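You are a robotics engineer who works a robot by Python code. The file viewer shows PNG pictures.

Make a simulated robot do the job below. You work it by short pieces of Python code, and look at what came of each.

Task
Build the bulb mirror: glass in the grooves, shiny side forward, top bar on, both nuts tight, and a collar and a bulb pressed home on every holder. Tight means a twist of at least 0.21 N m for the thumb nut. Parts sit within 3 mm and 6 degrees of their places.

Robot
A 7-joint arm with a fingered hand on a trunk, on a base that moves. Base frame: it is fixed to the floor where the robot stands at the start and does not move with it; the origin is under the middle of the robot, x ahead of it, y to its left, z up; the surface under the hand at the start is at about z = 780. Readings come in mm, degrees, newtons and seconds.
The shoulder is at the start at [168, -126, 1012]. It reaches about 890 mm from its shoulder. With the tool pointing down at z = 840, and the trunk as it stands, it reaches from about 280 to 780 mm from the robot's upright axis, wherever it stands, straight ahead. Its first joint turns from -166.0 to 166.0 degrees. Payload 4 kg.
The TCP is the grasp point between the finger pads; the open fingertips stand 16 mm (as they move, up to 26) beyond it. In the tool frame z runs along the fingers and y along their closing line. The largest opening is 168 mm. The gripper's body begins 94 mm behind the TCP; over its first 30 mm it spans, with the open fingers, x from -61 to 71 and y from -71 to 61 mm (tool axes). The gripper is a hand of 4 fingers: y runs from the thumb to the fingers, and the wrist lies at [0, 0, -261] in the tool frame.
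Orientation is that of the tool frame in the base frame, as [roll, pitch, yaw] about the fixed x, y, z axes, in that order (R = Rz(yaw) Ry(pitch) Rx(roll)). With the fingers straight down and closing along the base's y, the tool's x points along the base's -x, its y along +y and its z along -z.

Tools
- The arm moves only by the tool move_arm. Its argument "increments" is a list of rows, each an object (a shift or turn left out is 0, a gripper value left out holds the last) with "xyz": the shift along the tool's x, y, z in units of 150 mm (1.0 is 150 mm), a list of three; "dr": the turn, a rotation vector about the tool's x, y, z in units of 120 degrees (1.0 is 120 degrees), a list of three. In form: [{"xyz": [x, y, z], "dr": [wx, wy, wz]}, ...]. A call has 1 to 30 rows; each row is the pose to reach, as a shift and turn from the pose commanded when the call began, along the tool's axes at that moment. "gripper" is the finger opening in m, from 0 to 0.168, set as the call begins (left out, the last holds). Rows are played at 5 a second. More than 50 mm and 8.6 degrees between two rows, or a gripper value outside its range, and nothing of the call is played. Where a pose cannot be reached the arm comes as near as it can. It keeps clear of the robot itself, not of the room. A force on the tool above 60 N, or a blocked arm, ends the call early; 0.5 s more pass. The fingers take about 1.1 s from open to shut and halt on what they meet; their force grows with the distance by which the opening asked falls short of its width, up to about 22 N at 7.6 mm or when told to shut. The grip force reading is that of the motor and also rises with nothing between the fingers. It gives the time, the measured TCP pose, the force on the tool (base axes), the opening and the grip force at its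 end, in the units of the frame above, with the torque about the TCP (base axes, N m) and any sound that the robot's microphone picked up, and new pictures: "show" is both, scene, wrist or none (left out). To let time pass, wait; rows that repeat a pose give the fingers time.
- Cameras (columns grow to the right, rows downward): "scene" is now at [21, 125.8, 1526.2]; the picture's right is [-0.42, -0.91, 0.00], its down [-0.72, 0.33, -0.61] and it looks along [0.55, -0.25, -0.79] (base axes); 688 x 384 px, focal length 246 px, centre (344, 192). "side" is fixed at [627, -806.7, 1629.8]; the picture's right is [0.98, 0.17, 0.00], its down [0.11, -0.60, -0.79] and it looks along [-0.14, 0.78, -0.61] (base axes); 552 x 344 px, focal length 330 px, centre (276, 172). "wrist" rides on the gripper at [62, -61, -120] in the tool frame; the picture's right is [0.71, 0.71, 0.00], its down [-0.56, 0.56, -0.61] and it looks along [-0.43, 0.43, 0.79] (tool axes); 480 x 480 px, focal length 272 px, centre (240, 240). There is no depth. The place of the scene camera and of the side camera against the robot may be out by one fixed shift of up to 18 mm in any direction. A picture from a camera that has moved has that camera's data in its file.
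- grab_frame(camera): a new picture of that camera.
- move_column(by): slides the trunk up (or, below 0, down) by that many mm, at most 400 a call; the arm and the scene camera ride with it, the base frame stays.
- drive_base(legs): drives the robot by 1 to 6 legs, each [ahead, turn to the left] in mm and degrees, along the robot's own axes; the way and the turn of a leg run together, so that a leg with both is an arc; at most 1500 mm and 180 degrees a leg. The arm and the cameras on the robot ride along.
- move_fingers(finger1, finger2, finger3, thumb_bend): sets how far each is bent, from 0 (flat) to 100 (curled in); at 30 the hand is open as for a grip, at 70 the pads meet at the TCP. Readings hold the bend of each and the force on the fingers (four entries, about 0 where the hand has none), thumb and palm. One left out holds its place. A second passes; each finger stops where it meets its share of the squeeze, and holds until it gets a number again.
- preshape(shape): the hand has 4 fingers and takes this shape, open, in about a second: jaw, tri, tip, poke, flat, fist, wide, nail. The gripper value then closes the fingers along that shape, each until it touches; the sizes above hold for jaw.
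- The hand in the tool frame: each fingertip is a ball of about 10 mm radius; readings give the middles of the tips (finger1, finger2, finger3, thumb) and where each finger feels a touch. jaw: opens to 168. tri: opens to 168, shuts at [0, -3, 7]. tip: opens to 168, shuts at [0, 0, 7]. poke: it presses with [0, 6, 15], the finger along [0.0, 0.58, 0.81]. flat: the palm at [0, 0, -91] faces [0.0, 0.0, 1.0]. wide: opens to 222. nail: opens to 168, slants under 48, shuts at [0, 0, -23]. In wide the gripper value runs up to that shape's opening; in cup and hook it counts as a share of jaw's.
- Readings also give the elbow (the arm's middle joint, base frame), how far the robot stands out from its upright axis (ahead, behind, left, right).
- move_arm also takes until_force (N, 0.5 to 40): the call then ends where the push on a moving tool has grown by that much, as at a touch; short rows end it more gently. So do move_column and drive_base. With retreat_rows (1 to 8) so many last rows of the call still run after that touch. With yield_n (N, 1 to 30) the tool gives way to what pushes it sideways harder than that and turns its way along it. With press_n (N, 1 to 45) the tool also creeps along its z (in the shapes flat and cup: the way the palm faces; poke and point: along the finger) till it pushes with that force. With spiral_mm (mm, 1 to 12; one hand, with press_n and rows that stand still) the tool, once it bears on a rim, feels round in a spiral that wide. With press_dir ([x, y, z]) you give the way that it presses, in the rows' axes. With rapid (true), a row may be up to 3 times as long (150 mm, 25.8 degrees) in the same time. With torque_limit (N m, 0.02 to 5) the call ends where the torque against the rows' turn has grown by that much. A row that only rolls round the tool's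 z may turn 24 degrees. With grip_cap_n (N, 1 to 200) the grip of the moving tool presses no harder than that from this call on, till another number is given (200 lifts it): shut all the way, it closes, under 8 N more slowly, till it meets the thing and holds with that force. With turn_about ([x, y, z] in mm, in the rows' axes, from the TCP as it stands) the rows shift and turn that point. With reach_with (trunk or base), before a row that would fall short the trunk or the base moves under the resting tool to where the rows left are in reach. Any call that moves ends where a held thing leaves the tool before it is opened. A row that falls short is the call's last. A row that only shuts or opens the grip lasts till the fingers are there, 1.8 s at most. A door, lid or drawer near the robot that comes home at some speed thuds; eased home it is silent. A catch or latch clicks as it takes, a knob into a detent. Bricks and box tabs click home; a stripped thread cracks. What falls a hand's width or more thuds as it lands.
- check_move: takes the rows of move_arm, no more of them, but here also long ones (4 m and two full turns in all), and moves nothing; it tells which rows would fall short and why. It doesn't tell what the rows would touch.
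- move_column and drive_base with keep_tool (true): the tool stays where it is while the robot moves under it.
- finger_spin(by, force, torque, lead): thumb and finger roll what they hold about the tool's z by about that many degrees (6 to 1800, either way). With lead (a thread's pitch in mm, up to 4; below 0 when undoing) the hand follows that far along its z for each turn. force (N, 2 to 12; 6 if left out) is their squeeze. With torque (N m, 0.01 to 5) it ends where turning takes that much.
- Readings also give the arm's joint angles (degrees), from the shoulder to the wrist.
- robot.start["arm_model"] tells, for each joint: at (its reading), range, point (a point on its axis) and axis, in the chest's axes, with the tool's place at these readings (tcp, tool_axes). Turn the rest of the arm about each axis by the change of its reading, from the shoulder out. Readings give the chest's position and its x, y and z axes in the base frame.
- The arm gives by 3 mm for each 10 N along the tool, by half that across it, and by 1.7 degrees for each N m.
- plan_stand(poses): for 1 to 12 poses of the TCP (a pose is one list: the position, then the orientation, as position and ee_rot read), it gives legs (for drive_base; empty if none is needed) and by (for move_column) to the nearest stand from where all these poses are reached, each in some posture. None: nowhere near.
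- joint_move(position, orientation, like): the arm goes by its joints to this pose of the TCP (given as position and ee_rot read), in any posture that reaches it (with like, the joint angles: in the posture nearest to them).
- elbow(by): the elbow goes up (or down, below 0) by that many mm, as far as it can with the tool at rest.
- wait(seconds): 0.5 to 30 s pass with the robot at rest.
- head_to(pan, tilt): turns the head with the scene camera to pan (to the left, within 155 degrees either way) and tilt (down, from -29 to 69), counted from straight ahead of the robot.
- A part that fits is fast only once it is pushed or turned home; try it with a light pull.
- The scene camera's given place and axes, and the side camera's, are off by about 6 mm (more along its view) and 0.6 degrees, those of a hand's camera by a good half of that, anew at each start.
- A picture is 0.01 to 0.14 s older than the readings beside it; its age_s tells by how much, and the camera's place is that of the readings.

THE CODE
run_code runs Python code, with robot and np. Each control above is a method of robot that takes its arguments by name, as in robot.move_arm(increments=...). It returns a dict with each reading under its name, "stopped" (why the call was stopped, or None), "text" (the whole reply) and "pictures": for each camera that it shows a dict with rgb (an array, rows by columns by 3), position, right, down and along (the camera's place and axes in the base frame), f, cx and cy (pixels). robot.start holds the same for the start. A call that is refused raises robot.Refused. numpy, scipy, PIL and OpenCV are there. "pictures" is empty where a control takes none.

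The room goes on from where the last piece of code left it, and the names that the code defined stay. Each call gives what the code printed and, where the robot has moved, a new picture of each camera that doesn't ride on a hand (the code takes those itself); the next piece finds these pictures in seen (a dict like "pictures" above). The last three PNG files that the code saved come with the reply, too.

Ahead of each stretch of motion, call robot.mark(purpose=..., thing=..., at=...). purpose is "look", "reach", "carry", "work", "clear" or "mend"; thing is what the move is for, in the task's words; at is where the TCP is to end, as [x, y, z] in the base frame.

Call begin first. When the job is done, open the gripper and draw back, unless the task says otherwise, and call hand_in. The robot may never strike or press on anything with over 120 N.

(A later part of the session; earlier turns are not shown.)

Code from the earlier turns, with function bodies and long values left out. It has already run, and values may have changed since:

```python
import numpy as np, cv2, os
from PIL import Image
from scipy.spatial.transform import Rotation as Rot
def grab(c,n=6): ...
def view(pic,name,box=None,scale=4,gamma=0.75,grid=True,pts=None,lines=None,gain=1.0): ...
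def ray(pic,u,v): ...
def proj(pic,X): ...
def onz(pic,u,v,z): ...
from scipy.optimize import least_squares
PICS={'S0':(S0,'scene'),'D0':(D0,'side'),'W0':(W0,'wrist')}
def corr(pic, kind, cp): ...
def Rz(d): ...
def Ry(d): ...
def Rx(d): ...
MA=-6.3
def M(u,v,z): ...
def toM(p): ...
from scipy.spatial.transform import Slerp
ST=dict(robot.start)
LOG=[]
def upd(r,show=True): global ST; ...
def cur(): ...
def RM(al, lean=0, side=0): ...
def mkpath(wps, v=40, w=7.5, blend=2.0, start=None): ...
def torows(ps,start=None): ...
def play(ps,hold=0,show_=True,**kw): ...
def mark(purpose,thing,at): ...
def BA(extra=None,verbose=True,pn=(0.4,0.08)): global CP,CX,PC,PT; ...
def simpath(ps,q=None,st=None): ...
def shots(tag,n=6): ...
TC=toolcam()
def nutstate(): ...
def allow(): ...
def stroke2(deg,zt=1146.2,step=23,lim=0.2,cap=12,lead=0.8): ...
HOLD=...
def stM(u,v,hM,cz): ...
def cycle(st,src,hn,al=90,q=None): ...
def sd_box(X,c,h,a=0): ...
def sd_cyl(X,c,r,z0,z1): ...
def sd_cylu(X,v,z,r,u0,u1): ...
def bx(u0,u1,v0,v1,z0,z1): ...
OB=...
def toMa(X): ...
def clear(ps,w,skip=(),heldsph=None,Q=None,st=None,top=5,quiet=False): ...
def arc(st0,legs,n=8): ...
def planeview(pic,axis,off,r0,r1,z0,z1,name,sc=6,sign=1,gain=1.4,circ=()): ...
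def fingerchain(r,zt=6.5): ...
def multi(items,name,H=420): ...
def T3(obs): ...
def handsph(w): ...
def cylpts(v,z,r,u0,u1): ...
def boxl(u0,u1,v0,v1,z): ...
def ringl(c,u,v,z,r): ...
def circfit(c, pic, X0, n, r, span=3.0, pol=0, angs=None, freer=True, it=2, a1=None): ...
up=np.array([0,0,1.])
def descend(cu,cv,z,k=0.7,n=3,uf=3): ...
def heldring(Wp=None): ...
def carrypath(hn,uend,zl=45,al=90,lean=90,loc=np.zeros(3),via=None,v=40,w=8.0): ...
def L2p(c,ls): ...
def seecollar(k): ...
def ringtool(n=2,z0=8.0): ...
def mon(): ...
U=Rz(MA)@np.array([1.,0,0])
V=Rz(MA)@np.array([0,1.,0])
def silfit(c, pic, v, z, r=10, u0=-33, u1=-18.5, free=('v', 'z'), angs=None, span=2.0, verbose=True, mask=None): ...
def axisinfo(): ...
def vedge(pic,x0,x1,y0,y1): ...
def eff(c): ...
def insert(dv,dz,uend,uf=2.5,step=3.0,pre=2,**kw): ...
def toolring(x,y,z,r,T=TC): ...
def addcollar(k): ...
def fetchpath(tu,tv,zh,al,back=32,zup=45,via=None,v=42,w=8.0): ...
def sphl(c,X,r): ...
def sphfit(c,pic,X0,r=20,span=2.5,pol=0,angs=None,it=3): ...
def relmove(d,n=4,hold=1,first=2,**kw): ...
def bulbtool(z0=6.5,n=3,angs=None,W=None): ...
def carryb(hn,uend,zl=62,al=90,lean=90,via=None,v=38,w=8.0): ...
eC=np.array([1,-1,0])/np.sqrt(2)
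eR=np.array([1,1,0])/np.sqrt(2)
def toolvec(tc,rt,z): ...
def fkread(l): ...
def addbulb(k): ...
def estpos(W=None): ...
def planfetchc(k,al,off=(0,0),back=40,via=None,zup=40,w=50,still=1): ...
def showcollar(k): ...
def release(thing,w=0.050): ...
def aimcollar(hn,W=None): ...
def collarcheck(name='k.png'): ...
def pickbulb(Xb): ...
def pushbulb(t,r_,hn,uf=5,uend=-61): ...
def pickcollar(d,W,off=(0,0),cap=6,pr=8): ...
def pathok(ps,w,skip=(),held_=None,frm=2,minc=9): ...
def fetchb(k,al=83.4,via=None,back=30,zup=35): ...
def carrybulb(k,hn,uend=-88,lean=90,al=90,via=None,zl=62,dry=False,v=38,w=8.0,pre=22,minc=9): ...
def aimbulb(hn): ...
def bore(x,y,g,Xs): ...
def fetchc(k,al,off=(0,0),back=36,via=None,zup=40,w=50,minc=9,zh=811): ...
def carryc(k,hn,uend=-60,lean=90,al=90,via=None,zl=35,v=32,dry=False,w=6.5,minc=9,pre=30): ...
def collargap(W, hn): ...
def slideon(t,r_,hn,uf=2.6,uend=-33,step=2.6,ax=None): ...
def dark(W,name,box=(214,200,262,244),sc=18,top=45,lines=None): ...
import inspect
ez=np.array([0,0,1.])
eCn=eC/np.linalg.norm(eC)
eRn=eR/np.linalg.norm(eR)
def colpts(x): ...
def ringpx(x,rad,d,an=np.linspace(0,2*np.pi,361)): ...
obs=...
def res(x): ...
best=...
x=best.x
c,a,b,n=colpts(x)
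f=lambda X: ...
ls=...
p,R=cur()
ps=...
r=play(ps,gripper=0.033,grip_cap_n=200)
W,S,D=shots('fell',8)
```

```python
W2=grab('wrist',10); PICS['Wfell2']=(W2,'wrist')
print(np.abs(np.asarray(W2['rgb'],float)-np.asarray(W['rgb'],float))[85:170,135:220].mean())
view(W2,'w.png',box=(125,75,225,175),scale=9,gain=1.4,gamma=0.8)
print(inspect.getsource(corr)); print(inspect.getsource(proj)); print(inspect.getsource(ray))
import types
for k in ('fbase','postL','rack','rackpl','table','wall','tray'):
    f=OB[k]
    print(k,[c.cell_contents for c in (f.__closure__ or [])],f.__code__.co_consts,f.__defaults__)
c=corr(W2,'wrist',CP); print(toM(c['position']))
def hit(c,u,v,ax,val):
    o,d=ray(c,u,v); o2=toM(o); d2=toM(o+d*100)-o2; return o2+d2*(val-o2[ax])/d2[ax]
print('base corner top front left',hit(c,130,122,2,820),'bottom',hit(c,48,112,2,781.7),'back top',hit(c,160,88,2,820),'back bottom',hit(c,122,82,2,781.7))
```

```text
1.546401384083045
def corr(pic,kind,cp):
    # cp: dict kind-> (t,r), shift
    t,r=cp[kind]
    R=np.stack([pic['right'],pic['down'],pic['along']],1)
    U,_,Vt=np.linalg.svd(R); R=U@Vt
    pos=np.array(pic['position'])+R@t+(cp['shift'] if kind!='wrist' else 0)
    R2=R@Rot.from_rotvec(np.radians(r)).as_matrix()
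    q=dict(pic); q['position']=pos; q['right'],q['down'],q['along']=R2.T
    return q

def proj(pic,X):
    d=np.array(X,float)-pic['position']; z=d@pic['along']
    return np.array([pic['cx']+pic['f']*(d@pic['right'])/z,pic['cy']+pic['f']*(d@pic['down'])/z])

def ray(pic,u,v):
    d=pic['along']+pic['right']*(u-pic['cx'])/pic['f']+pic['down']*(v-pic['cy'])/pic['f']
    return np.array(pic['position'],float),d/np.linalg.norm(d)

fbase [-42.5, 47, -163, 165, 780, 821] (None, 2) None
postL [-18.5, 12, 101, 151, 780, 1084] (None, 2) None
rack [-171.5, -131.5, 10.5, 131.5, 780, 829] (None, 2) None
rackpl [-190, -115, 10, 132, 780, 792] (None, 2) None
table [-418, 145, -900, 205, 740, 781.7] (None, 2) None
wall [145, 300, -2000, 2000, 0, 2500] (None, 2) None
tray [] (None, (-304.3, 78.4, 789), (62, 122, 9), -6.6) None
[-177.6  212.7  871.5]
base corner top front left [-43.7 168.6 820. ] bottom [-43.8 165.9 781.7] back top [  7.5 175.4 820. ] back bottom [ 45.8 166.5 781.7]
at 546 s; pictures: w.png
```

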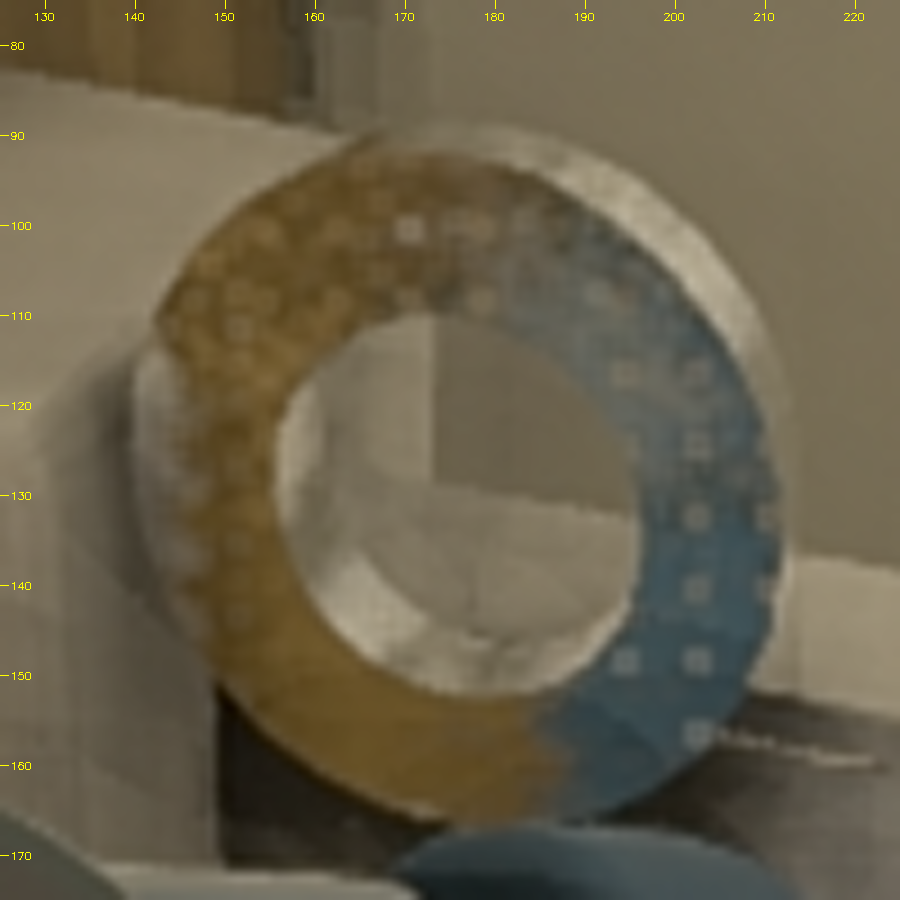

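```python
def cp3(x):
    n=Rz(x[3])@Ry(x[4])@np.array([1.,0,0]); a=np.cross([0,0,1.],n); a/=np.linalg.norm(a); b=np.cross(n,a); return np.array(x[:3]),a,b,n
def ring3(c,x,rad,d,N=721):
    c0,a,b,n=cp3(x); an=np.linspace(0,2*np.pi,N); X=c0+n*d+rad*(np.cos(an)[:,None]*a+np.sin(an)[:,None]*b)
    Xb=M(0,0,0)+X@Rz(MA).T; Y=Xb-c['position']; z=Y@c['along']; return np.stack([c['cx']+c['f']*(Y@c['right'])/z,c['cy']+c['f']*(Y@c['down'])/z],1)
obs=[(19,-5,[(142.3,110),(150,99.5),(160,93.5),(172,91.8),(185,95),(200,107),(208,119),(211.7,133),(210,148),(203,158),(190,165.5),(180,167),(165,163),(150,151.5),(142,136),(140.2,122)]),
(10.5,-5,[(172.5,109.8),(162,113.5),(156,125),(157,135),(165,147),(179,152.3),(191,148.5),(196.3,136),(192,121),(183,112.5)]),
(19,5,[(178,88.7),(190,91.5),(200,98.5),(208,108),(213,122)]),(10.5,5,[(160,123),(163,134),(170,143),(182,147),(192,145)])]
def res(x,c,obs):
    o=[]
    for rad,d,P in obs:
        Q=ring3(c,x,rad,d)
        for p_ in P:
            i=np.argmin(np.linalg.norm(Q[:-1]-p_,axis=1)); tn=Q[i+1]-Q[i]; tn/=np.linalg.norm(tn); dd=np.array(p_)-Q[i]; o.append(tn[0]*dd[1]-tn[1]*dd[0])
    return o
print(M(0,0,0),M(1,0,0)-M(0,0,0),Rz(MA)[:,0])
for y0 in (-40,-20,0):
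    s_=least_squares(res,[-30,155,839,y0,0.1],args=(c,obs),loss='soft_l1',f_scale=0.4); print(np.round(s_.x,2).tolist(),round(s_.cost,2))
x=s_.x; print(np.round(s_.fun,1))
s2=least_squares(lambda y:res([y[0],y[1],y[2],y[3],0],c,obs),x[:4],loss='soft_l1',f_scale=0.4); print(np.round(s2.x,2).tolist(),s2.cost)
ls=[]
for rad,d,P in obs:
    Q=ring3(c,x,rad,d,61); ls+=list(zip(Q[:-1],Q[1:]))
view(W2,'w.png',box=(125,75,225,175),scale=9,gain=1.4,gamma=0.8,lines=ls)
T=heldring(W2); g=cur()[1].T@(M(-34,*HOLD['L3'])-M(*estpos(W2)))
Xh,rr,e=circfit(T,T,np.array([1,1,23.]),np.array([0,0,-1.]),10,pol=1,span=2.5,angs=range(90,271,4),freer=True,it=3); print('holder fit',Xh@eC,Xh@eR,Xh[2],rr,e,'geom',g@eC,g@eR,g[2])
pe_,Re_=eff(c); print('holder in M by this picture',toM(pe_+Re_@Xh),'hand',toM(pe_))
print('post corner front-left at base',hit(c,178,147,2,820),hit(c,149,150,2,820),hit(c,173,129,2,820))
```

```text
[783.8  44.8   0. ] [ 1.  -0.1  0. ] [ 1.  -0.1  0. ]
[-25.94, 163.58, 839.03, -2.02, 0.56] 3.29
[-25.94, 163.58, 839.03, -2.02, 0.56] 3.29
[-25.94, 163.58, 839.03, -2.02, 0.56] 3.29
[-0.1  0.2  0.2  0.2  0.4  1.2  0.8  0.3 -0.4  0.1  0.4  0.1  0.3  0.1  0.5  0.6 -0.8 -0.8 -0.3 -0.  -0.1 -0.1 -0.9 -0.4 -0.2 -0.6 -0.3 -0.7 -0.3 -0.3  0.3
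 -1.1 -0.4 -0.8 -0.4 -1.1]
[-25.98, 163.59, 839.06, -2.06] 3.3084940409959054
holder fit -0.6678962861966783 1.7955253193398697 23.0 10.328894210955127 0.09400877201003549 geom 0.47648593344154505 1.293130930363042 22.509406106249898
holder in M by this picture [-32.9 126.1 880.6] hand [-55.9 126.5 880. ]
post corner front-left at base [ 65.  119.1 820. ] [-16.8 145.4 820. ] [ 44.  140.8 820. ]
at 546 s; pictures: w.png
```

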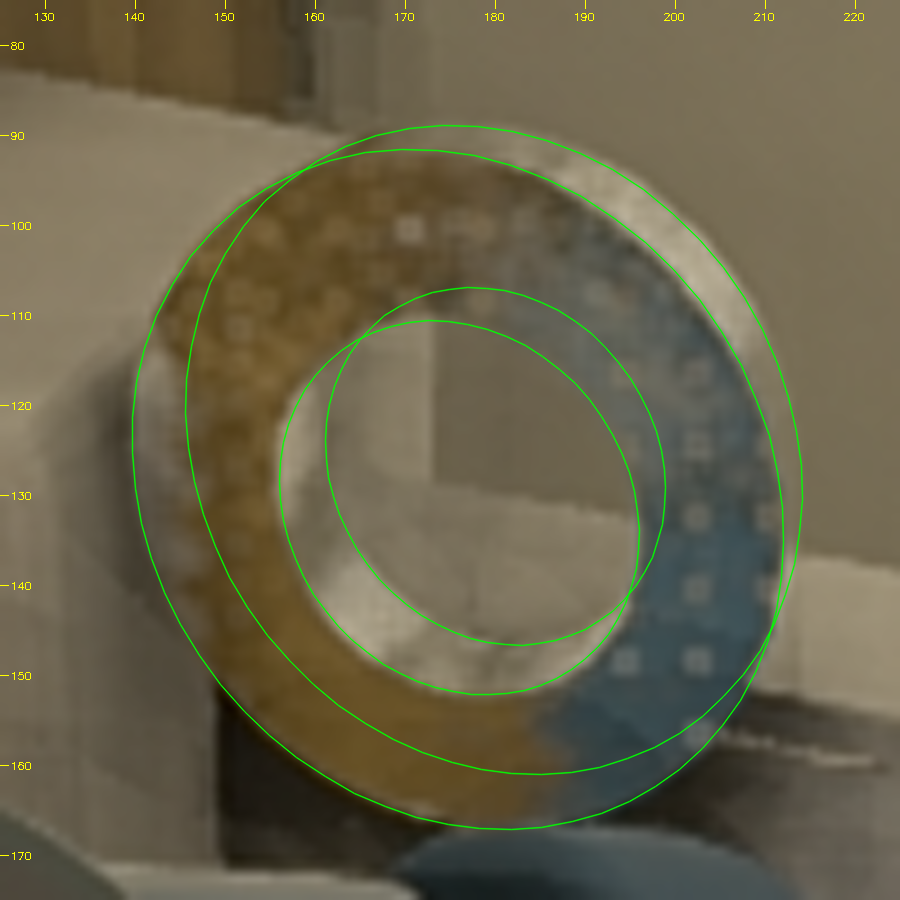

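```python
def boxf(u0,u1,v0,v1,z0,z1):
    lo=np.array([u0,v0,z0]);hi=np.array([u1,v1,z1])
    def f(X):
        q=np.maximum(lo-X,X-hi); return np.linalg.norm(np.maximum(q,0),axis=-1)+np.minimum(q.max(-1),0)
    return f
OB['fbase']=boxf(-43.8,47,-163,166.5,780,820.3); OB['tabL']=boxf(-12,14,165,192,780,789)
OB['c3']=lambda X:sd_cylu(X,163.6,839,19,-31,-21)
handsph0=globals().get('handsph0',handsph)
def handsph(w):
    if np.isscalar(w): return handsph0(w)
    out=[];nm=[]
    for d,r,n in zip(((1,0),(0,1),(-1,0),(0,-1)),w,('f1','f2','f3','th')):
        for rr,z,s in fingerchain(r)+[(39,-108,19),(30,-122,24)]:
            out.append([d[0]*rr,d[1]*rr,z,s]); nm.append(n+('tip' if z>5 else ('' if z>-100 else 'base')))
    for z,s in ((-130,44),(-160,30),(-185,32),(-210,38),(-235,42),(-261,50)): out.append([0,0,z,s]); nm.append('body' if z>-180 else 'wrist')
    for x in ([68,-67,-130,20],[45,-45,-133,10]): out.append(x); nm.append('cam')
    return np.array(out,float),nm
def RP(al,de,yaw=0): return RM(al,90)@Rot.from_euler('z',0).as_matrix()@Ry(yaw)@Rx(de)
def dist(ps,w,skip=(),ign=()):
    H,nm=handsph(w); X=toMa(np.array([p+H[:,:3]@R.T for p,R in ps])); res=[]
    for k,f in OB.items():
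        if k in skip: continue
        d=f(X)-H[:,3]
        for j,n in enumerate(nm):
            if (k,n) in ign: d[:,j]=99
        i,j=np.unravel_index(d.argmin(),d.shape); res.append((round(float(d.min()),1),k,nm[j],int(i)))
    return sorted(res)
IG={('postL','f1tip'),('postL','f3tip'),('postL','f3'),('postL','f1'),('c3','f1tip'),('c3','f3tip'),('c3','f1'),('c3','f3'),('hL3','f1tip'),('hL3','f3tip'),('hL3','f1'),('hL3','f3')}
out=[]
for al in (140,150,155,160,165,170):
  for de in (25,30,35,40,45):
    for r2 in (40,50,60,70):
      for rt in (45,55,65,75):
        R=RP(al,de); ps=[(M(-28.5+du,163.6,839)-R[:,2]*6,R) for du in (0,-10,-22)]
        d=dist(ps,(35,r2,35,rt),ign=IG); out.append((d[0][0],al,de,r2,rt,d[:3]))
out.sort(key=lambda x:-x[0])
for o in out[:10]: print(o)
out=[]
for al in (160,170,180,190,200):
  for de in (25,30,35,40,45):
    for r2 in (50,60,70,80):
      for rt in (45,55,65):
        R=RP(al,de); ps=[(M(-28.5+du,126.6,880)-R[:,2]*6,R) for du in (0,-10,-22)]
        d=dist(ps,(34,r2,34,rt),ign=IG,skip=('c3',)); out.append((d[0][0],al,de,r2,rt,d[:3]))
out.sort(key=lambda x:-x[0])
for o in out[:12]: print(o)
```

```text
(11.7, 160, 45, 60, 55, [(11.7, 'table', 'thtip', 0), (12.7, 'rack', 'th', 2), (13.2, 'fbase', 'thtip', 0)])
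(11.7, 160, 45, 70, 55, [(11.7, 'table', 'thtip', 0), (12.7, 'rack', 'th', 2), (13.2, 'fbase', 'thtip', 0)])
(11.1, 165, 45, 60, 55, [(11.1, 'rack', 'th', 2), (13.2, 'fbase', 'thtip', 0), (13.3, 'table', 'thtip', 0)])
(11.1, 165, 45, 70, 55, [(11.1, 'rack', 'th', 2), (13.2, 'fbase', 'thtip', 0), (13.3, 'table', 'thtip', 0)])
(10.4, 155, 45, 60, 55, [(10.4, 'table', 'thtip', 0), (13.2, 'fbase', 'thtip', 0), (14.4, 'rack', 'th', 2)])
(10.4, 155, 45, 70, 55, [(10.4, 'table', 'thtip', 0), (13.2, 'fbase', 'thtip', 0), (14.4, 'rack', 'th', 2)])
(9.5, 170, 45, 60, 55, [(9.5, 'rack', 'th', 2), (13.2, 'fbase', 'thtip', 0), (15.2, 'table', 'thtip', 0)])
(9.5, 170, 45, 70, 55, [(9.5, 'rack', 'th', 2), (13.2, 'fbase', 'thtip', 0), (15.2, 'table', 'thtip', 0)])
(9.4, 150, 45, 60, 55, [(9.4, 'table', 'thtip', 0), (13.2, 'fbase', 'thtip', 0), (13.5, 'postL', 'f2tip', 1)])
(9.4, 150, 45, 70, 55, [(9.4, 'table', 'thtip', 0), (13.2, 'fbase', 'thtip', 0), (15.3, 'postL', 'f2tip', 1)])
(5.2, 170, 30, 80, 45, [(5.2, 'postL', 'f2tip', 0), (10.2, 'bulbL2', 'f3', 0), (10.7, 'rack', 'th', 2)])
(5.2, 170, 30, 80, 55, [(5.2, 'postL', 'f2tip', 0), (8.7, 'rack', 'th', 2), (10.2, 'bulbL2', 'f3', 0)])
(5.2, 170, 30, 80, 65, [(5.2, 'postL', 'f2tip', 0), (5.8, 'rack', 'th', 2), (10.2, 'bulbL2', 'f3', 0)])
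(4.8, 170, 25, 80, 45, [(4.8, 'rack', 'th', 2), (7.1, 'postL', 'f2tip', 0), (13.0, 'glass', 'f3tip', 0)])
(4.8, 180, 25, 70, 45, [(4.8, 'bulbL2', 'f3', 0), (9.4, 'rack', 'th', 2), (10.3, 'postL', 'f2tip', 0)])
(4.8, 180, 25, 70, 55, [(4.8, 'bulbL2', 'f3', 0), (7.4, 'rack', 'th', 2), (10.3, 'postL', 'f2tip', 0)])
(4.8, 180, 25, 70, 65, [(4.8, 'bulbL2', 'f3', 0), (6.1, 'rack', 'th', 2), (10.3, 'postL', 'f2tip', 0)])
(4.8, 180, 25, 80, 45, [(4.8, 'bulbL2', 'f3', 0), (9.4, 'rack', 'th', 2), (13.0, 'glass', 'f3tip', 0)])
(4.8, 180, 25, 80, 55, [(4.8, 'bulbL2', 'f3', 0), (7.4, 'rack', 'th', 2), (13.0, 'glass', 'f3tip', 0)])
(4.8, 180, 25, 80, 65, [(4.8, 'bulbL2', 'f3', 0), (6.1, 'rack', 'th', 2), (11.4, 'fbase', 'thtip', 0)])
(3.9, 180, 25, 60, 45, [(3.9, 'postL', 'f2tip', 0), (4.8, 'bulbL2', 'f3', 0), (9.4, 'rack', 'th', 2)])
(3.9, 180, 25, 60, 55, [(3.9, 'postL', 'f2tip', 0), (4.8, 'bulbL2', 'f3', 0), (7.4, 'rack', 'th', 2)])
at 546 s; pictures: none, as the robot has not moved
```

```python
for de in (30,33,36,39,42):
  for r2 in (80,94):
    best=None
    for rt in (52,58,64):
        a=[];b=[]
        for al in (150,155,160,165,170,175):
            R=RP(al,de)
            ps=[(M(-28.5+du,163.6+dv,839+dz)-R[:,2]*6,R) for du,dv,dz in ((0,0,0),(-10,1,1),(-18,3,4))]; d=dist(ps,(35,r2,35,rt),ign=IG); a.append((d[0][0],al,[x[:3] for x in d[:3]]))
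            ps=[(M(-28.5+du,126.6,880)-R[:,2]*6,R) for du in (0,-10,-20)]; d=dist(ps,(33,r2,33,rt),ign=IG,skip=('c3',)); b.append((d[0][0],al,[x[:3] for x in d[:3]]))
        a=max(a);b=max(b); sc=min(a[0],b[0])+0.1*(a[0]+b[0])
        if best is None or sc>best[0]: best=(sc,rt,a,b)
    print(de,r2,best[1],'\n   pick',best[2],'\n   mount',best[3])
print([ (L['bend'],L['fingertips'][1]) for L in LOG[:3]])
seen_={}
for L in LOG:
    if 'bend' in L and L.get('shape')=='jaw' and max(L['finger forces'])<0.3:
        for b,tp in zip(L['bend'],L['fingertips']): seen_.setdefault(b,[]).append([np.hypot(tp[0],tp[1]),tp[2]])
for b in sorted(seen_): print(b,np.round(np.mean(seen_[b],0),1),len(seen_[b]))
```

```text
30 80 58 
   pick (2.4, 165, [(2.4, 'rack', 'th'), (3.3, 'fbase', 'thtip'), (3.6, 'table', 'thtip')]) 
   mount (5.7, 175, [(5.7, 'bulbL2', 'f3'), (10.0, 'postL', 'f2tip'), (10.2, 'rack', 'th')])
30 94 58 
   pick (2.4, 165, [(2.4, 'rack', 'th'), (3.3, 'fbase', 'thtip'), (3.6, 'table', 'thtip')]) 
   mount (8.2, 170, [(8.2, 'rack', 'th'), (10.1, 'bulbL2', 'f3'), (12.1, 'postL', 'f2tip')])
33 80 58 
   pick (4.4, 165, [(4.4, 'rack', 'th'), (4.9, 'table', 'thtip'), (5.9, 'fbase', 'thtip')]) 
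   mount (3.9, 170, [(3.9, 'postL', 'f2tip'), (6.7, 'bulbL2', 'f3'), (11.1, 'rack', 'th')])
33 94 58 
   pick (4.4, 165, [(4.4, 'rack', 'th'), (4.9, 'table', 'thtip'), (5.9, 'fbase', 'thtip')]) 
   mount (6.7, 170, [(6.7, 'bulbL2', 'f3'), (10.7, 'postL', 'f2tip'), (11.1, 'rack', 'th')])
36 80 58 
   pick (6.4, 165, [(6.4, 'table', 'thtip'), (6.7, 'rack', 'th'), (8.4, 'fbase', 'thtip')]) 
   mount (2.6, 170, [(2.6, 'postL', 'f2tip'), (3.3, 'bulbL2', 'f3'), (13.1, 'glass', 'f3tip')])
36 94 58 
   pick (6.4, 165, [(6.4, 'table', 'thtip'), (6.7, 'rack', 'th'), (8.4, 'fbase', 'thtip')]) 
   mount (3.5, 165, [(3.5, 'postL', 'f2tip'), (8.3, 'bulbL2', 'f3'), (12.9, 'rack', 'th')])
39 80 58 
   pick (8.0, 165, [(8.0, 'table', 'thtip'), (9.1, 'rack', 'th'), (10.8, 'fbase', 'thtip')]) 
   mount (-0.1, 170, [(-0.1, 'bulbL2', 'f3'), (1.1, 'postL', 'f2tip'), (13.1, 'glass', 'f3tip')])
39 94 58 
   pick (8.0, 165, [(8.0, 'table', 'thtip'), (9.1, 'rack', 'th'), (10.8, 'fbase', 'thtip')]) 
   mount (2.0, 165, [(2.0, 'postL', 'f2tip'), (5.1, 'bulbL2', 'f3'), (13.1, 'glass', 'f3tip')])
42 80 58 
   pick (10.4, 170, [(10.4, 'rack', 'th'), (11.7, 'table', 'thtip'), (13.1, 'fbase', 'thtip')]) 
   mount (-3.4, 170, [(-3.4, 'bulbL2', 'f3'), (-0.5, 'postL', 'f2tip'), (13.1, 'glass', 'f3tip')])
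42 94 58 
   pick (10.4, 170, [(10.4, 'rack', 'th'), (11.7, 'table', 'thtip'), (13.1, 'fbase', 'thtip')]) 
   mount (0.7, 165, [(0.7, 'postL', 'f2tip'), (2.0, 'bulbL2', 'f3'), (12.6, 'colL2', 'f2')])
[([30.0, 30.0, 30.0, 30.0], [0.6, 92.9, 7.2]), ([30.0, 30.0, 30.0, 30.0], [0.6, 92.9, 7.2]), ([57.0, 57.0, 57.0, 57.0], [0.1, 37.7, 7.0])]
29.0 [94.4  7.4] 2
30.0 [93.   7.1] 13
33.0 [88.3  8.2] 1
43.0 [65.8  7.3] 3
44.0 [64.7  6.4] 1
56.0 [38.2  7.5] 1
57.0 [36.6  6.8] 81
58.0 [34.8  6.9] 70
59.0 [32.7  6.5] 24
60.0 [30.4  6.6] 46
61.0 [29.2  6.7] 18
62.0 [25.5  6.4] 4
66.0 [18.4  5.7] 1
67.0 [16.1  6.6] 3
at 546 s; pictures: none, as the robot has not moved
```

```python
DE=34; YW=-3; FW=(35,94,35,58)
Rk=RP(165,DE,YW); Rm=RP(169,DE,YW)
Cc=np.array([-27.2,163.6,839.0])
def atc(c_,R,d=(0,0,0)): return M(*(np.array(c_)+d))-R[:,2]*6
for nm_,R,c_,ds,sk in (('pick',Rk,Cc,((0,0,0),(-10,0.5,0.5),(-18,3,4),(-26,10,18),(-30,16,35)),()),('mount',Rm,(-27.2,126.6,880),((0,0,0),(-10,0,0),(-20,0,0),(-26,12,0),(-28,30,-5)),('c3',))):
    for d_ in ds: print(nm_,d_,[x[:3] for x in dist([(atc(c_,R,d_),R)],FW if nm_=='pick' else (30,94,30,58),skip=sk,ign=IG)[:5]])
p,R=cur(); P1=atc(Cc,Rk,(-32,16,30))
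Rh=Slerp([0,1],Rot.from_matrix([R,Rk]))
wps=[(p-U*12+V*6+up*5,R,10),(M(-84,172,893),Rh(0.35).as_matrix(),20,7),(P1,Rk,20,7.5)]
ps=mkpath(wps,v=20,w=7,blend=2.0); Q=simpath(ps); print(len(ps),Q[-1].round(),Q[:,7].max())
print(dist(ps,(26.5,)*4)[:6]); print([dist([x],(26.5,)*4)[0][:3] for x in ps])
clear(ps,33,Q=Q,top=8)
print(robot.check_move(increments=torows(ps))['text'])
print('fingers set there',dist([(P1,Rk)],FW)[:5])
print(robot.check_move(increments=torows([(atc(Cc,Rk),Rk),(atc((-27.2,126.6,880),Rm),Rm)]))['text'])
```

```text
pick (0, 0, 0) [(4.6, 'table', 'thtip'), (5.4, 'fbase', 'thtip'), (11.8, 'rack', 'th'), (14.1, 'rackpl', 'th'), (24.8, 'tabL', 'f1tip')]
pick (-10, 0.5, 0.5) [(5.1, 'table', 'thtip'), (8.9, 'rack', 'th'), (12.0, 'rackpl', 'th'), (15.4, 'fbase', 'thtip'), (30.1, 'tabL', 'f1tip')]
pick (-18, 3, 4) [(8.6, 'table', 'thtip'), (11.2, 'rack', 'th'), (14.0, 'rackpl', 'th'), (20.6, 'fbase', 'f1tip'), (34.0, 'bulbL2', 'f3')]
pick (-26, 10, 18) [(17.1, 'rack', 'th'), (22.6, 'table', 'thtip'), (26.4, 'rackpl', 'th'), (27.4, 'bulbL2', 'f3'), (31.4, 'fbase', 'thtip')]
pick (-30, 16, 35) [(20.4, 'bulbL2', 'f3'), (23.4, 'rack', 'th'), (36.7, 'fbase', 'thtip'), (39.6, 'table', 'thtip'), (41.6, 'rackpl', 'th')]
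mount (0, 0, 0) [(6.2, 'bulbL2', 'f3'), (8.9, 'postL', 'f2'), (13.4, 'glass', 'f3tip'), (13.7, 'rack', 'th'), (14.2, 'fbase', 'thtip')]
mount (-10, 0, 0) [(7.1, 'postL', 'f2tip'), (10.6, 'rack', 'th'), (12.4, 'bulbL2', 'f3'), (18.7, 'colL2', 'f2'), (21.5, 'fbase', 'thtip')]
mount (-20, 0, 0) [(6.7, 'postL', 'f2tip'), (9.8, 'rack', 'th'), (17.5, 'colL2', 'f2'), (17.8, 'bulbL2', 'f3'), (25.8, 'hL2', 'f2')]
mount (-26, 12, 0) [(9.2, 'rack', 'th'), (14.7, 'bulbL2', 'f3'), (18.7, 'postL', 'f2tip'), (28.0, 'colL2', 'f2'), (33.4, 'fbase', 'f1tip')]
mount (-28, 30, -5) [(5.7, 'rack', 'th'), (15.5, 'bulbL2', 'f3'), (31.6, 'fbase', 'f1tip'), (36.7, 'postL', 'f2tip'), (36.7, 'rackpl', 'th')]
14 [-45.  -7.  44.  79.  53.   9.  -5.   0.] 0.06482217440709402
[(11.1, 'bulbL2', 'f2', 3), (12.0, 'rack', 'f3', 0), (13.4, 'hL3', 'f1tip', 0), (14.6, 'c3', 'thtip', 0), (22.6, 'postL', 'f2tip', 0), (28.5, 'fbase', 'th', 0)]
[(12.0, 'rack', 'f3'), (13.3, 'rack', 'f3'), (15.0, 'bulbL2', 'f2'), (11.1, 'bulbL2', 'f2'), (11.7, 'bulbL2', 'f2'), (17.0, 'bulbL2', 'f2'), (22.2, 'bulbL2', 'f2'), (25.7, 'bulbL2', 'f2'), (30.4, 'bulbL2', 'f2'), (28.5, 'hL3', 'f3tip'), (26.2, 'hL3', 'f3tip'), (24.2, 'hL3', 'f3tip'), (23.0, 'hL3', 'f3tip'), (22.6, 'hL3', 'f3tip')]
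clear [(11.1, 'bulbL2', 'finger', 3), (12.0, 'rack', 'finger', 0), (13.4, 'hL3', 'tip', 0), (14.6, 'c3', 'tip', 0), (22.6, 'postL', 'tip', 0), (28.5, 'fbase', 'tip', 0), (35.0, 'colL2', 'tip', 0), (36.8, 'glass', 'tip', 0)]
every row is in reach
fingertips at the last pose, as now bent (base frame): [[750.0, 250.0, 856.0], [761.0, 237.0, 888.0], [741.0, 207.0, 882.0], [730.0, 220.0, 850.0]]
fingers set there [(19.5, 'hL3', 'f3tip', 0), (21.8, 'rack', 'th', 0), (24.8, 'bulbL2', 'f3', 0), (28.7, 'c3', 'f1tip', 0), (32.1, 'postL', 'f3tip', 0)]
every row is in reach
fingertips at the last pose, as now bent (base frame): [[776.0, 193.0, 866.0], [787.0, 182.0, 899.0], [768.0, 151.0, 895.0], [756.0, 162.0, 862.0]]
at 546 s; pictures: scene, side
```

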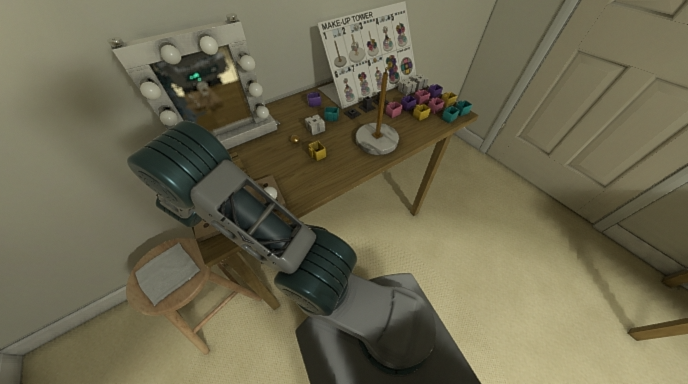

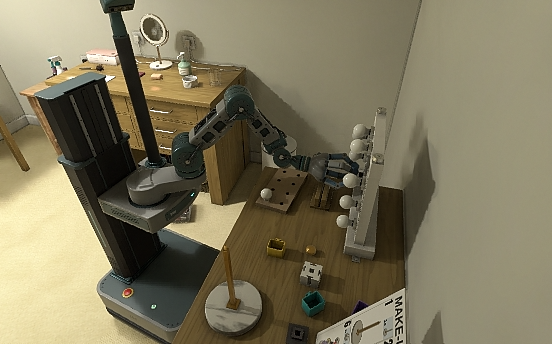

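```python
mark('mend','collar',atc(Cc,Rk)); play(ps)
upd(robot.move_fingers(finger1=58,finger2=30,finger3=58,thumb_bend=47))
print(ST['fingertips'],ST['bend'])
W=grab('wrist',8); PICS['Wp1']=(W,'wrist'); c=corr(W,'wrist',CP); print(estpos(W),toM(P1))
x0=[-25.94,163.58,839.03,-2.0,0.5]; ls=[]
for rad,d in ((19,-5),(10.5,-5),(19,5)):
    Q=ring3(c,x0,rad,d,61); ls+=list(zip(Q[:-1],Q[1:]))
view(W,'w.png',scale=2,gain=1.4,lines=ls)
```

```text
t 548.8 M [-62.8 180.9 872.2] rpy [122.6, 29.9, 80.6] F [-0.4, -0.8, -0.8] T [0.0, 0.03, 0.01] w 32.8 gf 0.1 stop None
   q [-44.3, -7.0, 43.7, 79.5, 52.4, 9.5, -4.9] chest [-65.8, 69.9, 940.0] ff [0.1, 0.0, 0.0, 0.1, 0.0, 0.1]
   extra {"joints allow a turn about the tool's z of": [180.0, -160.0]}
t 550.1 M [-62.8 181.2 872. ] rpy [122.5, 29.9, 80.5] F [-0.3, 0.1, -0.1] T [-0.01, 0.02, 0.01] w 53.5 gf 0.2 stop None
   q [-44.3, -7.0, 43.8, 79.5, 52.4, 9.4, -4.8] chest [-65.7, 70.0, 940.0] ff [0.1, 0.0, 0.1, 0.0, 0.0, 0.0]
   extra {'mean force': [0.11, 0.09, 0.01]}
[[37.1, -0.1, 7.5], [-0.2, 68.6, 10.0], [-37.4, 0.4, 6.1], [0.2, -57.5, 6.9]] [57.0, 41.0, 57.0, 47.0]
[-63.4 181.4 871.4] [-64.2 181.5 871.8]
at 550 s; pictures: scene, side, w.png
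```

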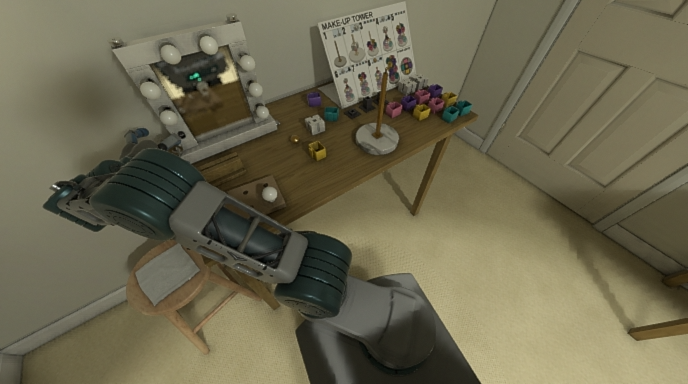

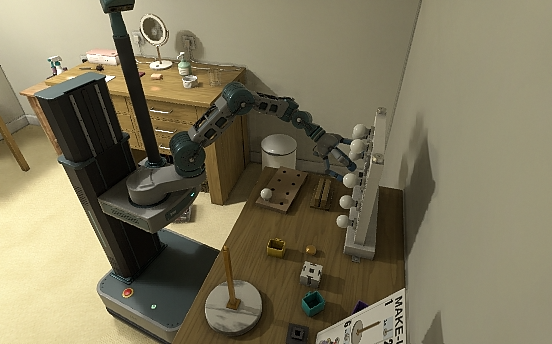

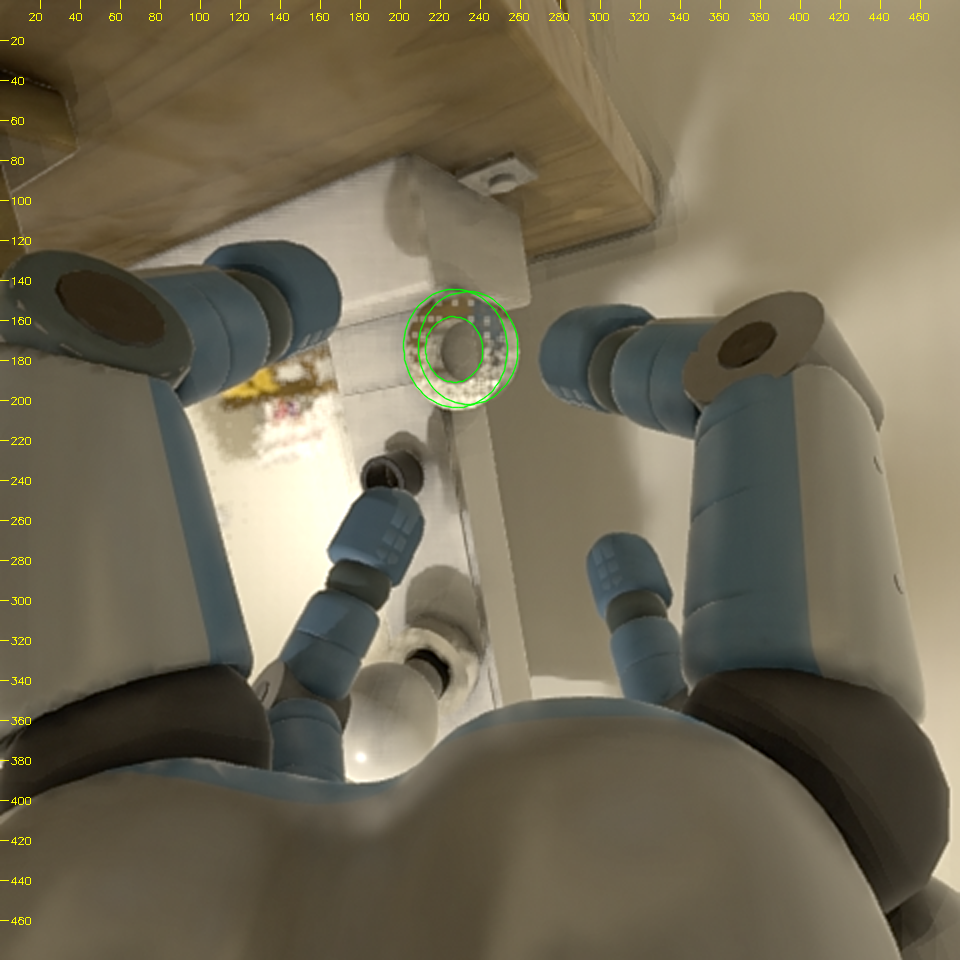

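```python
for X in ([0,68.6,10],[0,80,8],[0,94,7],[35,0,6.5],[37,0,6.5],[-35,0,6.5],[-37,0,6.5],[0,-57.5,7]): print(X,proj(TC,np.array(X,float)))
W=grab('wrist',10); c=corr(W,'wrist',CP)
ls=[]
for rad,d in ((19,-5),(10.5,-5),(19,5)):
    Q=ring3(c,x0,rad,d,61); ls+=list(zip(Q[:-1],Q[1:]))
view(W,'a.png',box=(190,135,270,215),scale=9,gain=1.2,gamma=0.9,lines=ls); view(W,'b.png',box=(190,135,270,215),scale=9,gain=1.2,gamma=0.9)
Image.fromarray(np.concatenate([np.array(Image.open('a.png')),np.array(Image.open('b.png'))],1)).save('c.png'); import os; os.remove('a.png'); os.remove('b.png')
ls=[]
for X in ([0,68.6,8],[0,94,7],[35,0,6.5],[-35,0,6.5],[0,-57.5,7]): ls+=sphl(TC,np.array(X,float),10)
view(W,'w.png',box=(90,100,370,330),scale=4,gain=1.3,lines=ls)
```

```text
[0, 68.6, 10] [308.4 277.8]
[0, 80, 8] [318.7 287.9]
[0, 94, 7] [330.3 298.2]
[35, 0, 6.5] [286.  182.4]
[37, 0, 6.5] [289.  179.9]
[-35, 0, 6.5] [198.2 255.4]
[-37, 0, 6.5] [196.2 257.1]
[0, -57.5, 7] [152.2 151.4]
at 550 s; pictures: c.png, w.png
```

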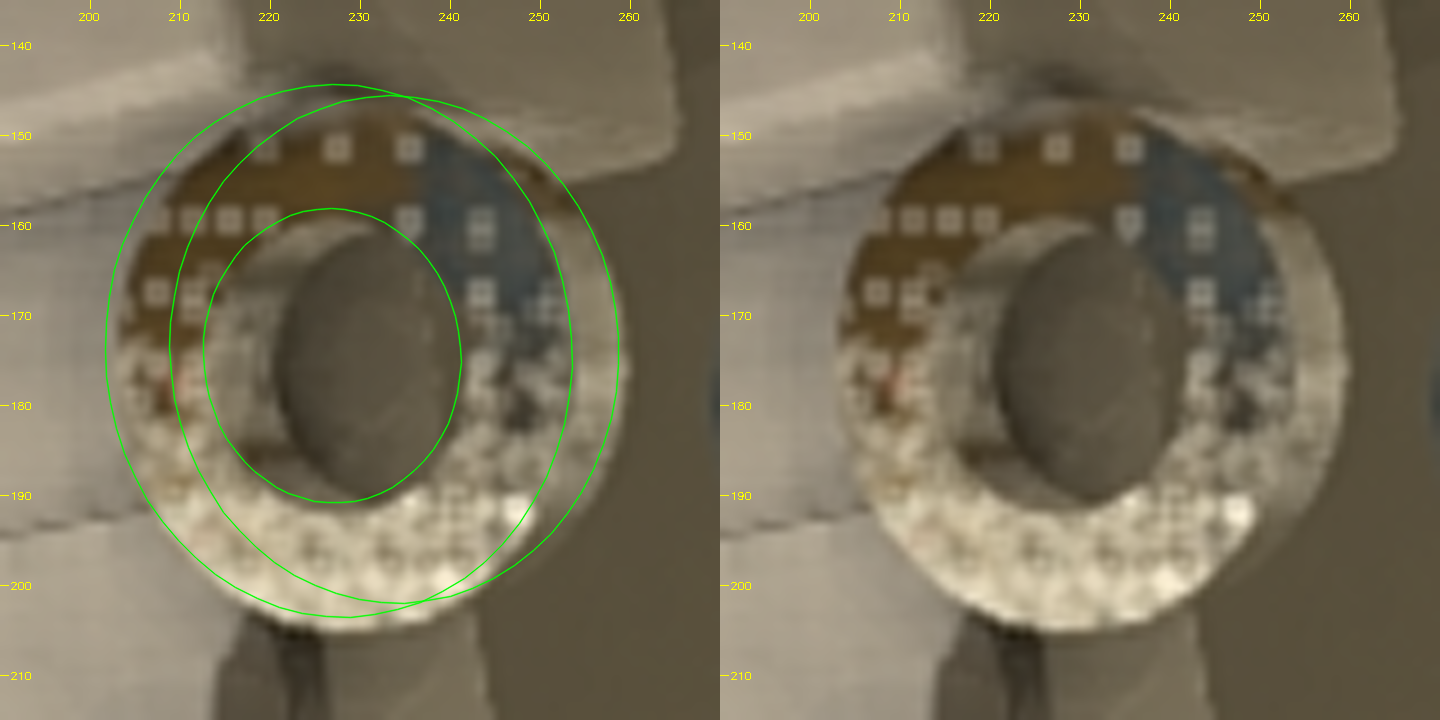

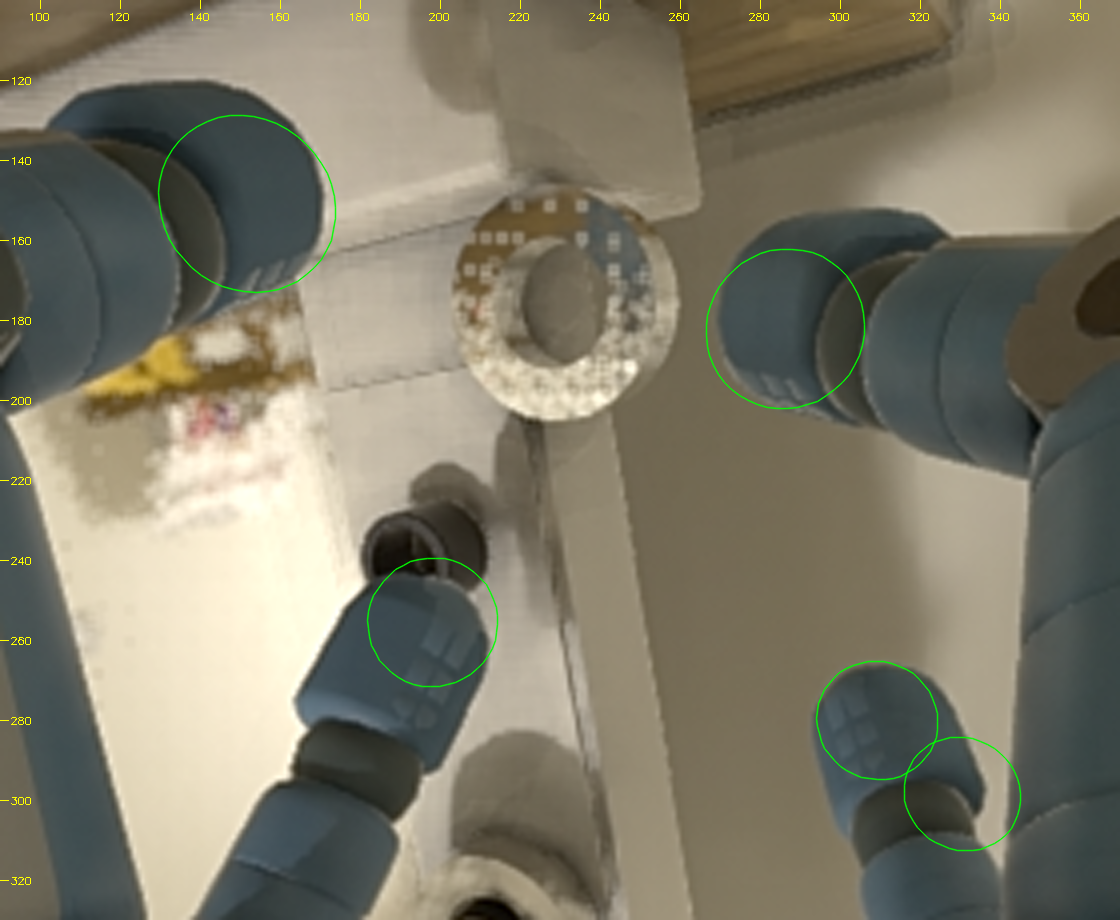

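```python
IG2={('postL','f1tip'),('postL','f3tip'),('postL','f3'),('postL','f1')}
for al in (158,161,165):
    R=RP(al,DE,YW)
    for d_ in ((0,0,0),(0,-1,-0.5),(-8,0,0),(-16,2,2)): print(al,d_,[x[:3] for x in dist([(atc(Cc,R,d_),R)],(37,68,37,57.5),ign=IG2)[:5]])
obs=[(19,-5,[(203.2,172),(205,162.5),(210,155),(217,149.5),(233,147),(243,152.5),(250,161),(253.8,175),(248,195),(240,202.5),(228,205.2),(216,201),(207,191),(203.5,180)]),
(10.5,-5,[(213.6,175),(218,163.5),(227,159.5),(236,163),(241.6,175),(237,188.5),(228,192),(218,187.5)]),
(19,5,[(245,151),(253,158),(258,167),(259.8,176),(256,190)]),(10.5,5,[(221,175),(224,165.5),(225,186.5)])]
s_=least_squares(res,x0,args=(c,obs),loss='soft_l1',f_scale=0.4); print(np.round(s_.x,2).tolist(),round(s_.cost,2)); print('hand by this picture',toM(eff(c)[0]),'est',estpos(W))
s_=least_squares(lambda y:res([y[0],y[1],y[2],-2,0],c,obs),x0[:3],loss='soft_l1',f_scale=0.4); print(np.round(s_.x,2).tolist(),round(s_.cost,2))
```

```text
158 (0, 0, 0) [(0.0, 'hL3', 'f3'), (2.5, 'table', 'thtip'), (5.1, 'fbase', 'thtip'), (7.9, 'c3', 'f1tip'), (15.0, 'rack', 'th')]
158 (0, -1, -0.5) [(0.4, 'hL3', 'f3'), (2.0, 'table', 'thtip'), (5.1, 'fbase', 'thtip'), (7.2, 'c3', 'f1tip'), (14.1, 'rack', 'th')]
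158 (-8, 0, 0) [(2.5, 'table', 'thtip'), (5.1, 'hL3', 'f3'), (8.0, 'c3', 'f1tip'), (12.3, 'rack', 'th'), (13.1, 'fbase', 'thtip')]
158 (-16, 2, 2) [(4.5, 'table', 'thtip'), (9.5, 'hL3', 'f3tip'), (11.5, 'c3', 'f1tip'), (13.8, 'rack', 'th'), (14.9, 'rackpl', 'th')]
161 (0, 0, 0) [(-1.3, 'hL3', 'f3'), (3.5, 'table', 'thtip'), (5.1, 'fbase', 'thtip'), (7.9, 'c3', 'f1tip'), (13.7, 'rack', 'th')]
161 (0, -1, -0.5) [(-1.0, 'hL3', 'f3'), (3.0, 'table', 'thtip'), (5.1, 'fbase', 'thtip'), (7.3, 'c3', 'f1tip'), (12.8, 'rack', 'th')]
161 (-8, 0, 0) [(3.5, 'table', 'thtip'), (3.7, 'hL3', 'f3'), (8.0, 'c3', 'f1tip'), (10.8, 'rack', 'th'), (13.1, 'fbase', 'thtip')]
161 (-16, 2, 2) [(5.5, 'table', 'thtip'), (8.2, 'hL3', 'f3tip'), (11.3, 'c3', 'f1tip'), (12.3, 'rack', 'th'), (13.7, 'rackpl', 'th')]
165 (0, 0, 0) [(-2.5, 'hL3', 'f3'), (4.9, 'table', 'thtip'), (5.1, 'fbase', 'thtip'), (7.9, 'c3', 'f1tip'), (12.0, 'rack', 'th')]
165 (0, -1, -0.5) [(-2.3, 'hL3', 'f3'), (4.4, 'table', 'thtip'), (5.1, 'fbase', 'thtip'), (7.3, 'c3', 'f1tip'), (11.1, 'rack', 'th')]
165 (-8, 0, 0) [(2.0, 'hL3', 'f3'), (4.9, 'table', 'thtip'), (8.0, 'c3', 'f1tip'), (8.9, 'rack', 'th'), (12.6, 'rackpl', 'th')]
165 (-16, 2, 2) [(6.7, 'hL3', 'f3tip'), (6.9, 'table', 'thtip'), (10.3, 'rack', 'th'), (11.2, 'c3', 'f1tip'), (12.4, 'rackpl', 'th')]
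[-24.64, 163.42, 840.15, -0.18, 0.54] 1.08
hand by this picture [-62.8 181.7 871.3] est [-63.4 181.4 871.4]
[-23.62, 162.84, 840.1] 1.39
at 550 s; pictures: none, as the robot has not moved
```

```python
Cc=np.array([-26.8,163.5,839.3])
out=[]
for de in (33,35,37):
  for al in (140,144,148,152,156):
    for rt in (51,53,55,57):
      for r13 in (33,):
        R=RP(al,de,YW); ps=[(atc(Cc,R,d_),R) for d_ in ((0,0,0),(-8,0,0),(-16,2,2))]
        d=dist(ps,(r13+2,68,r13,rt),ign=IG2,skip=('c3',)); out.append((d[0][0],de,al,rt,[x[:3] for x in d[:4]]))
for de in (33,35,37):
    for o in sorted([o for o in out if o[1]==de],key=lambda x:-x[0])[:3]: print(o)
for de in (33,35,37):
  for r2 in (68,80,94):
    b=[]
    for al in (160,163,166,169,172,175,178):
        R=RP(al,de,YW); ps=[(atc((-27.2,126.6,880),R,(du,0,0)),R) for du in (0,-10,-18)]; d=dist(ps,(29,r2,29,54),ign=IG,skip=('c3',)); b.append((d[0][0],al,[x[:3] for x in d[:3]]))
    print(de,r2,max(b))
```

```text
(2.5, 33, 152, 55, [(2.5, 'fbase', 'thtip'), (2.8, 'table', 'thtip'), (3.8, 'hL3', 'f3'), (15.3, 'rack', 'th')])
(2.0, 33, 148, 55, [(2.0, 'table', 'thtip'), (2.5, 'fbase', 'thtip'), (6.1, 'hL3', 'f3'), (13.4, 'postL', 'f2tip')])
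(1.6, 33, 156, 55, [(1.6, 'hL3', 'f3'), (2.5, 'fbase', 'thtip'), (3.7, 'table', 'thtip'), (13.2, 'rack', 'th')])
(3.3, 35, 152, 55, [(3.3, 'hL3', 'f3'), (3.8, 'table', 'thtip'), (4.1, 'fbase', 'thtip'), (16.0, 'rack', 'th')])
(3.1, 35, 148, 55, [(3.1, 'table', 'thtip'), (4.1, 'fbase', 'thtip'), (5.7, 'hL3', 'f3'), (13.0, 'postL', 'f2tip')])
(2.9, 35, 140, 53, [(2.9, 'fbase', 'thtip'), (3.9, 'table', 'thtip'), (5.3, 'postL', 'f2tip'), (10.5, 'hL3', 'f3')])
(4.5, 37, 140, 53, [(4.5, 'fbase', 'thtip'), (5.0, 'table', 'thtip'), (5.1, 'postL', 'f2tip'), (9.8, 'hL3', 'f3')])
(4.5, 37, 144, 53, [(4.5, 'fbase', 'thtip'), (5.2, 'table', 'thtip'), (7.4, 'hL3', 'f3'), (8.8, 'postL', 'f2tip')])
(4.5, 37, 148, 53, [(4.5, 'fbase', 'thtip'), (5.2, 'hL3', 'f3'), (5.7, 'table', 'thtip'), (12.5, 'postL', 'f2tip')])
33 68 (0.6, 175, [(0.6, 'postL', 'f2tip'), (2.6, 'bulbL2', 'f3'), (11.3, 'rack', 'th')])
33 80 (4.0, 172, [(4.0, 'postL', 'f2tip'), (4.8, 'bulbL2', 'f3'), (10.5, 'rack', 'th')])
33 94 (7.2, 169, [(7.2, 'bulbL2', 'f3'), (7.3, 'postL', 'f2tip'), (9.7, 'rack', 'th')])
35 68 (-0.4, 175, [(-0.4, 'postL', 'f2tip'), (0.3, 'bulbL2', 'f3'), (13.3, 'glass', 'f3tip')])
35 80 (2.5, 172, [(2.5, 'bulbL2', 'f3'), (2.9, 'postL', 'f2tip'), (13.0, 'rack', 'th')])
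35 94 (4.9, 169, [(4.9, 'bulbL2', 'f3'), (6.1, 'postL', 'f2tip'), (12.3, 'rack', 'th')])
37 68 (-2.0, 175, [(-2.0, 'bulbL2', 'f3'), (-1.3, 'postL', 'f2tip'), (13.4, 'glass', 'f3tip')])
37 80 (0.1, 172, [(0.1, 'bulbL2', 'f3'), (1.8, 'postL', 'f2tip'), (13.3, 'glass', 'f3tip')])
37 94 (2.6, 169, [(2.6, 'bulbL2', 'f3'), (4.9, 'postL', 'f2tip'), (13.3, 'glass', 'f3tip')])
at 550 s; pictures: none, as the robot has not moved
```

```python
DE=35; Rk=RP(149,DE,YW); Rm=RP(169,DE,YW)
ps=mkpath([(atc(Cc,Rk,(-23,5,8)),Rk,12,6),(atc(Cc,Rk,(-14,0.5,1.5)),Rk,7)],blend=2.0)
print(len(ps),[x for x in dist(ps,(37,68,37,57.5),ign=IG2)[:6]],[x for x in dist(ps,(37,94,37,57.5),ign=IG2)[:4]])
mark('mend','collar',atc(Cc,Rk)); play(ps,until_force=3)
print(ST['fingertips'],ST['bend'])
upd(robot.move_fingers(finger1=58,finger2=30,finger3=59,thumb_bend=48.2))
print(ST['fingertips'],ST['bend'])
W=grab('wrist',10); PICS['Wp2']=(W,'wrist'); c=corr(W,'wrist',CP); print(estpos(W),toM(ps[-1][0]))
x0=[-25.5,163.5,839.4,-1.5,0.5]; ls=[]
for rad,d in ((19,-5),(10.5,-5),(19,5)):
    Q=ring3(c,x0,rad,d,61); ls+=list(zip(Q[:-1],Q[1:]))
view(W,'w.png',box=(110,90,370,330),scale=4,gain=1.3,lines=ls)
```

```text
7 [(2.7, 'table', 'thtip', 6), (9.4, 'c3', 'f1tip', 6), (11.4, 'hL3', 'f3tip', 2), (14.4, 'postL', 'f2tip', 6), (17.3, 'rack', 'th', 6), (18.9, 'rackpl', 'th', 6)] [(2.7, 'table', 'thtip', 6), (9.4, 'c3', 'f1tip', 6), (11.4, 'hL3', 'f3tip', 2), (17.3, 'rack', 'th', 6)]
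t 552.1 M [-46.6 164.5 844.4] rpy [124.1, 14.0, 80.3] F [-0.1, 0.3, 0.2] T [0.04, -0.01, -0.03] w 53.5 gf 0.0 stop None
   q [-39.0, -6.0, 40.0, 86.5, 38.6, 5.9, 9.6] chest [-65.7, 70.0, 940.0] ff [0.0, 0.0, 0.0, 0.0, 0.0, 0.1]
   extra {"joints allow a turn about the tool's z of": [170.0, -180.0]}
[[37.1, -0.1, 7.5], [0.0, 93.2, 7.7], [-37.4, 0.4, 6.1], [0.2, -57.5, 6.9]] [57.0, 30.0, 57.0, 47.0]
t 552.9 M [-46.8 164.6 844.3] rpy [124.2, 14.1, 80.3] F [0.5, -0.1, -0.2] T [0.02, 0.02, 0.0] w 52.4 gf 0.1 stop None
   q [-39.0, -6.0, 40.0, 86.6, 38.6, 5.9, 9.5] chest [-65.7, 70.0, 940.0] ff [0.0, 0.1, 0.0, 0.0, 0.0, 0.0]
   extra {'mean force': [0.04, 0.3, -0.11]}
[[37.1, -0.1, 7.5], [0.1, 93.9, 6.9], [-33.5, 0.0, 6.3], [-0.4, -56.4, 6.4]] [57.0, 30.0, 59.0, 47.0]
[-47.  165.3 843.5] [-45.7 165.1 844.1]
at 553 s; pictures: scene, side, w.png
```

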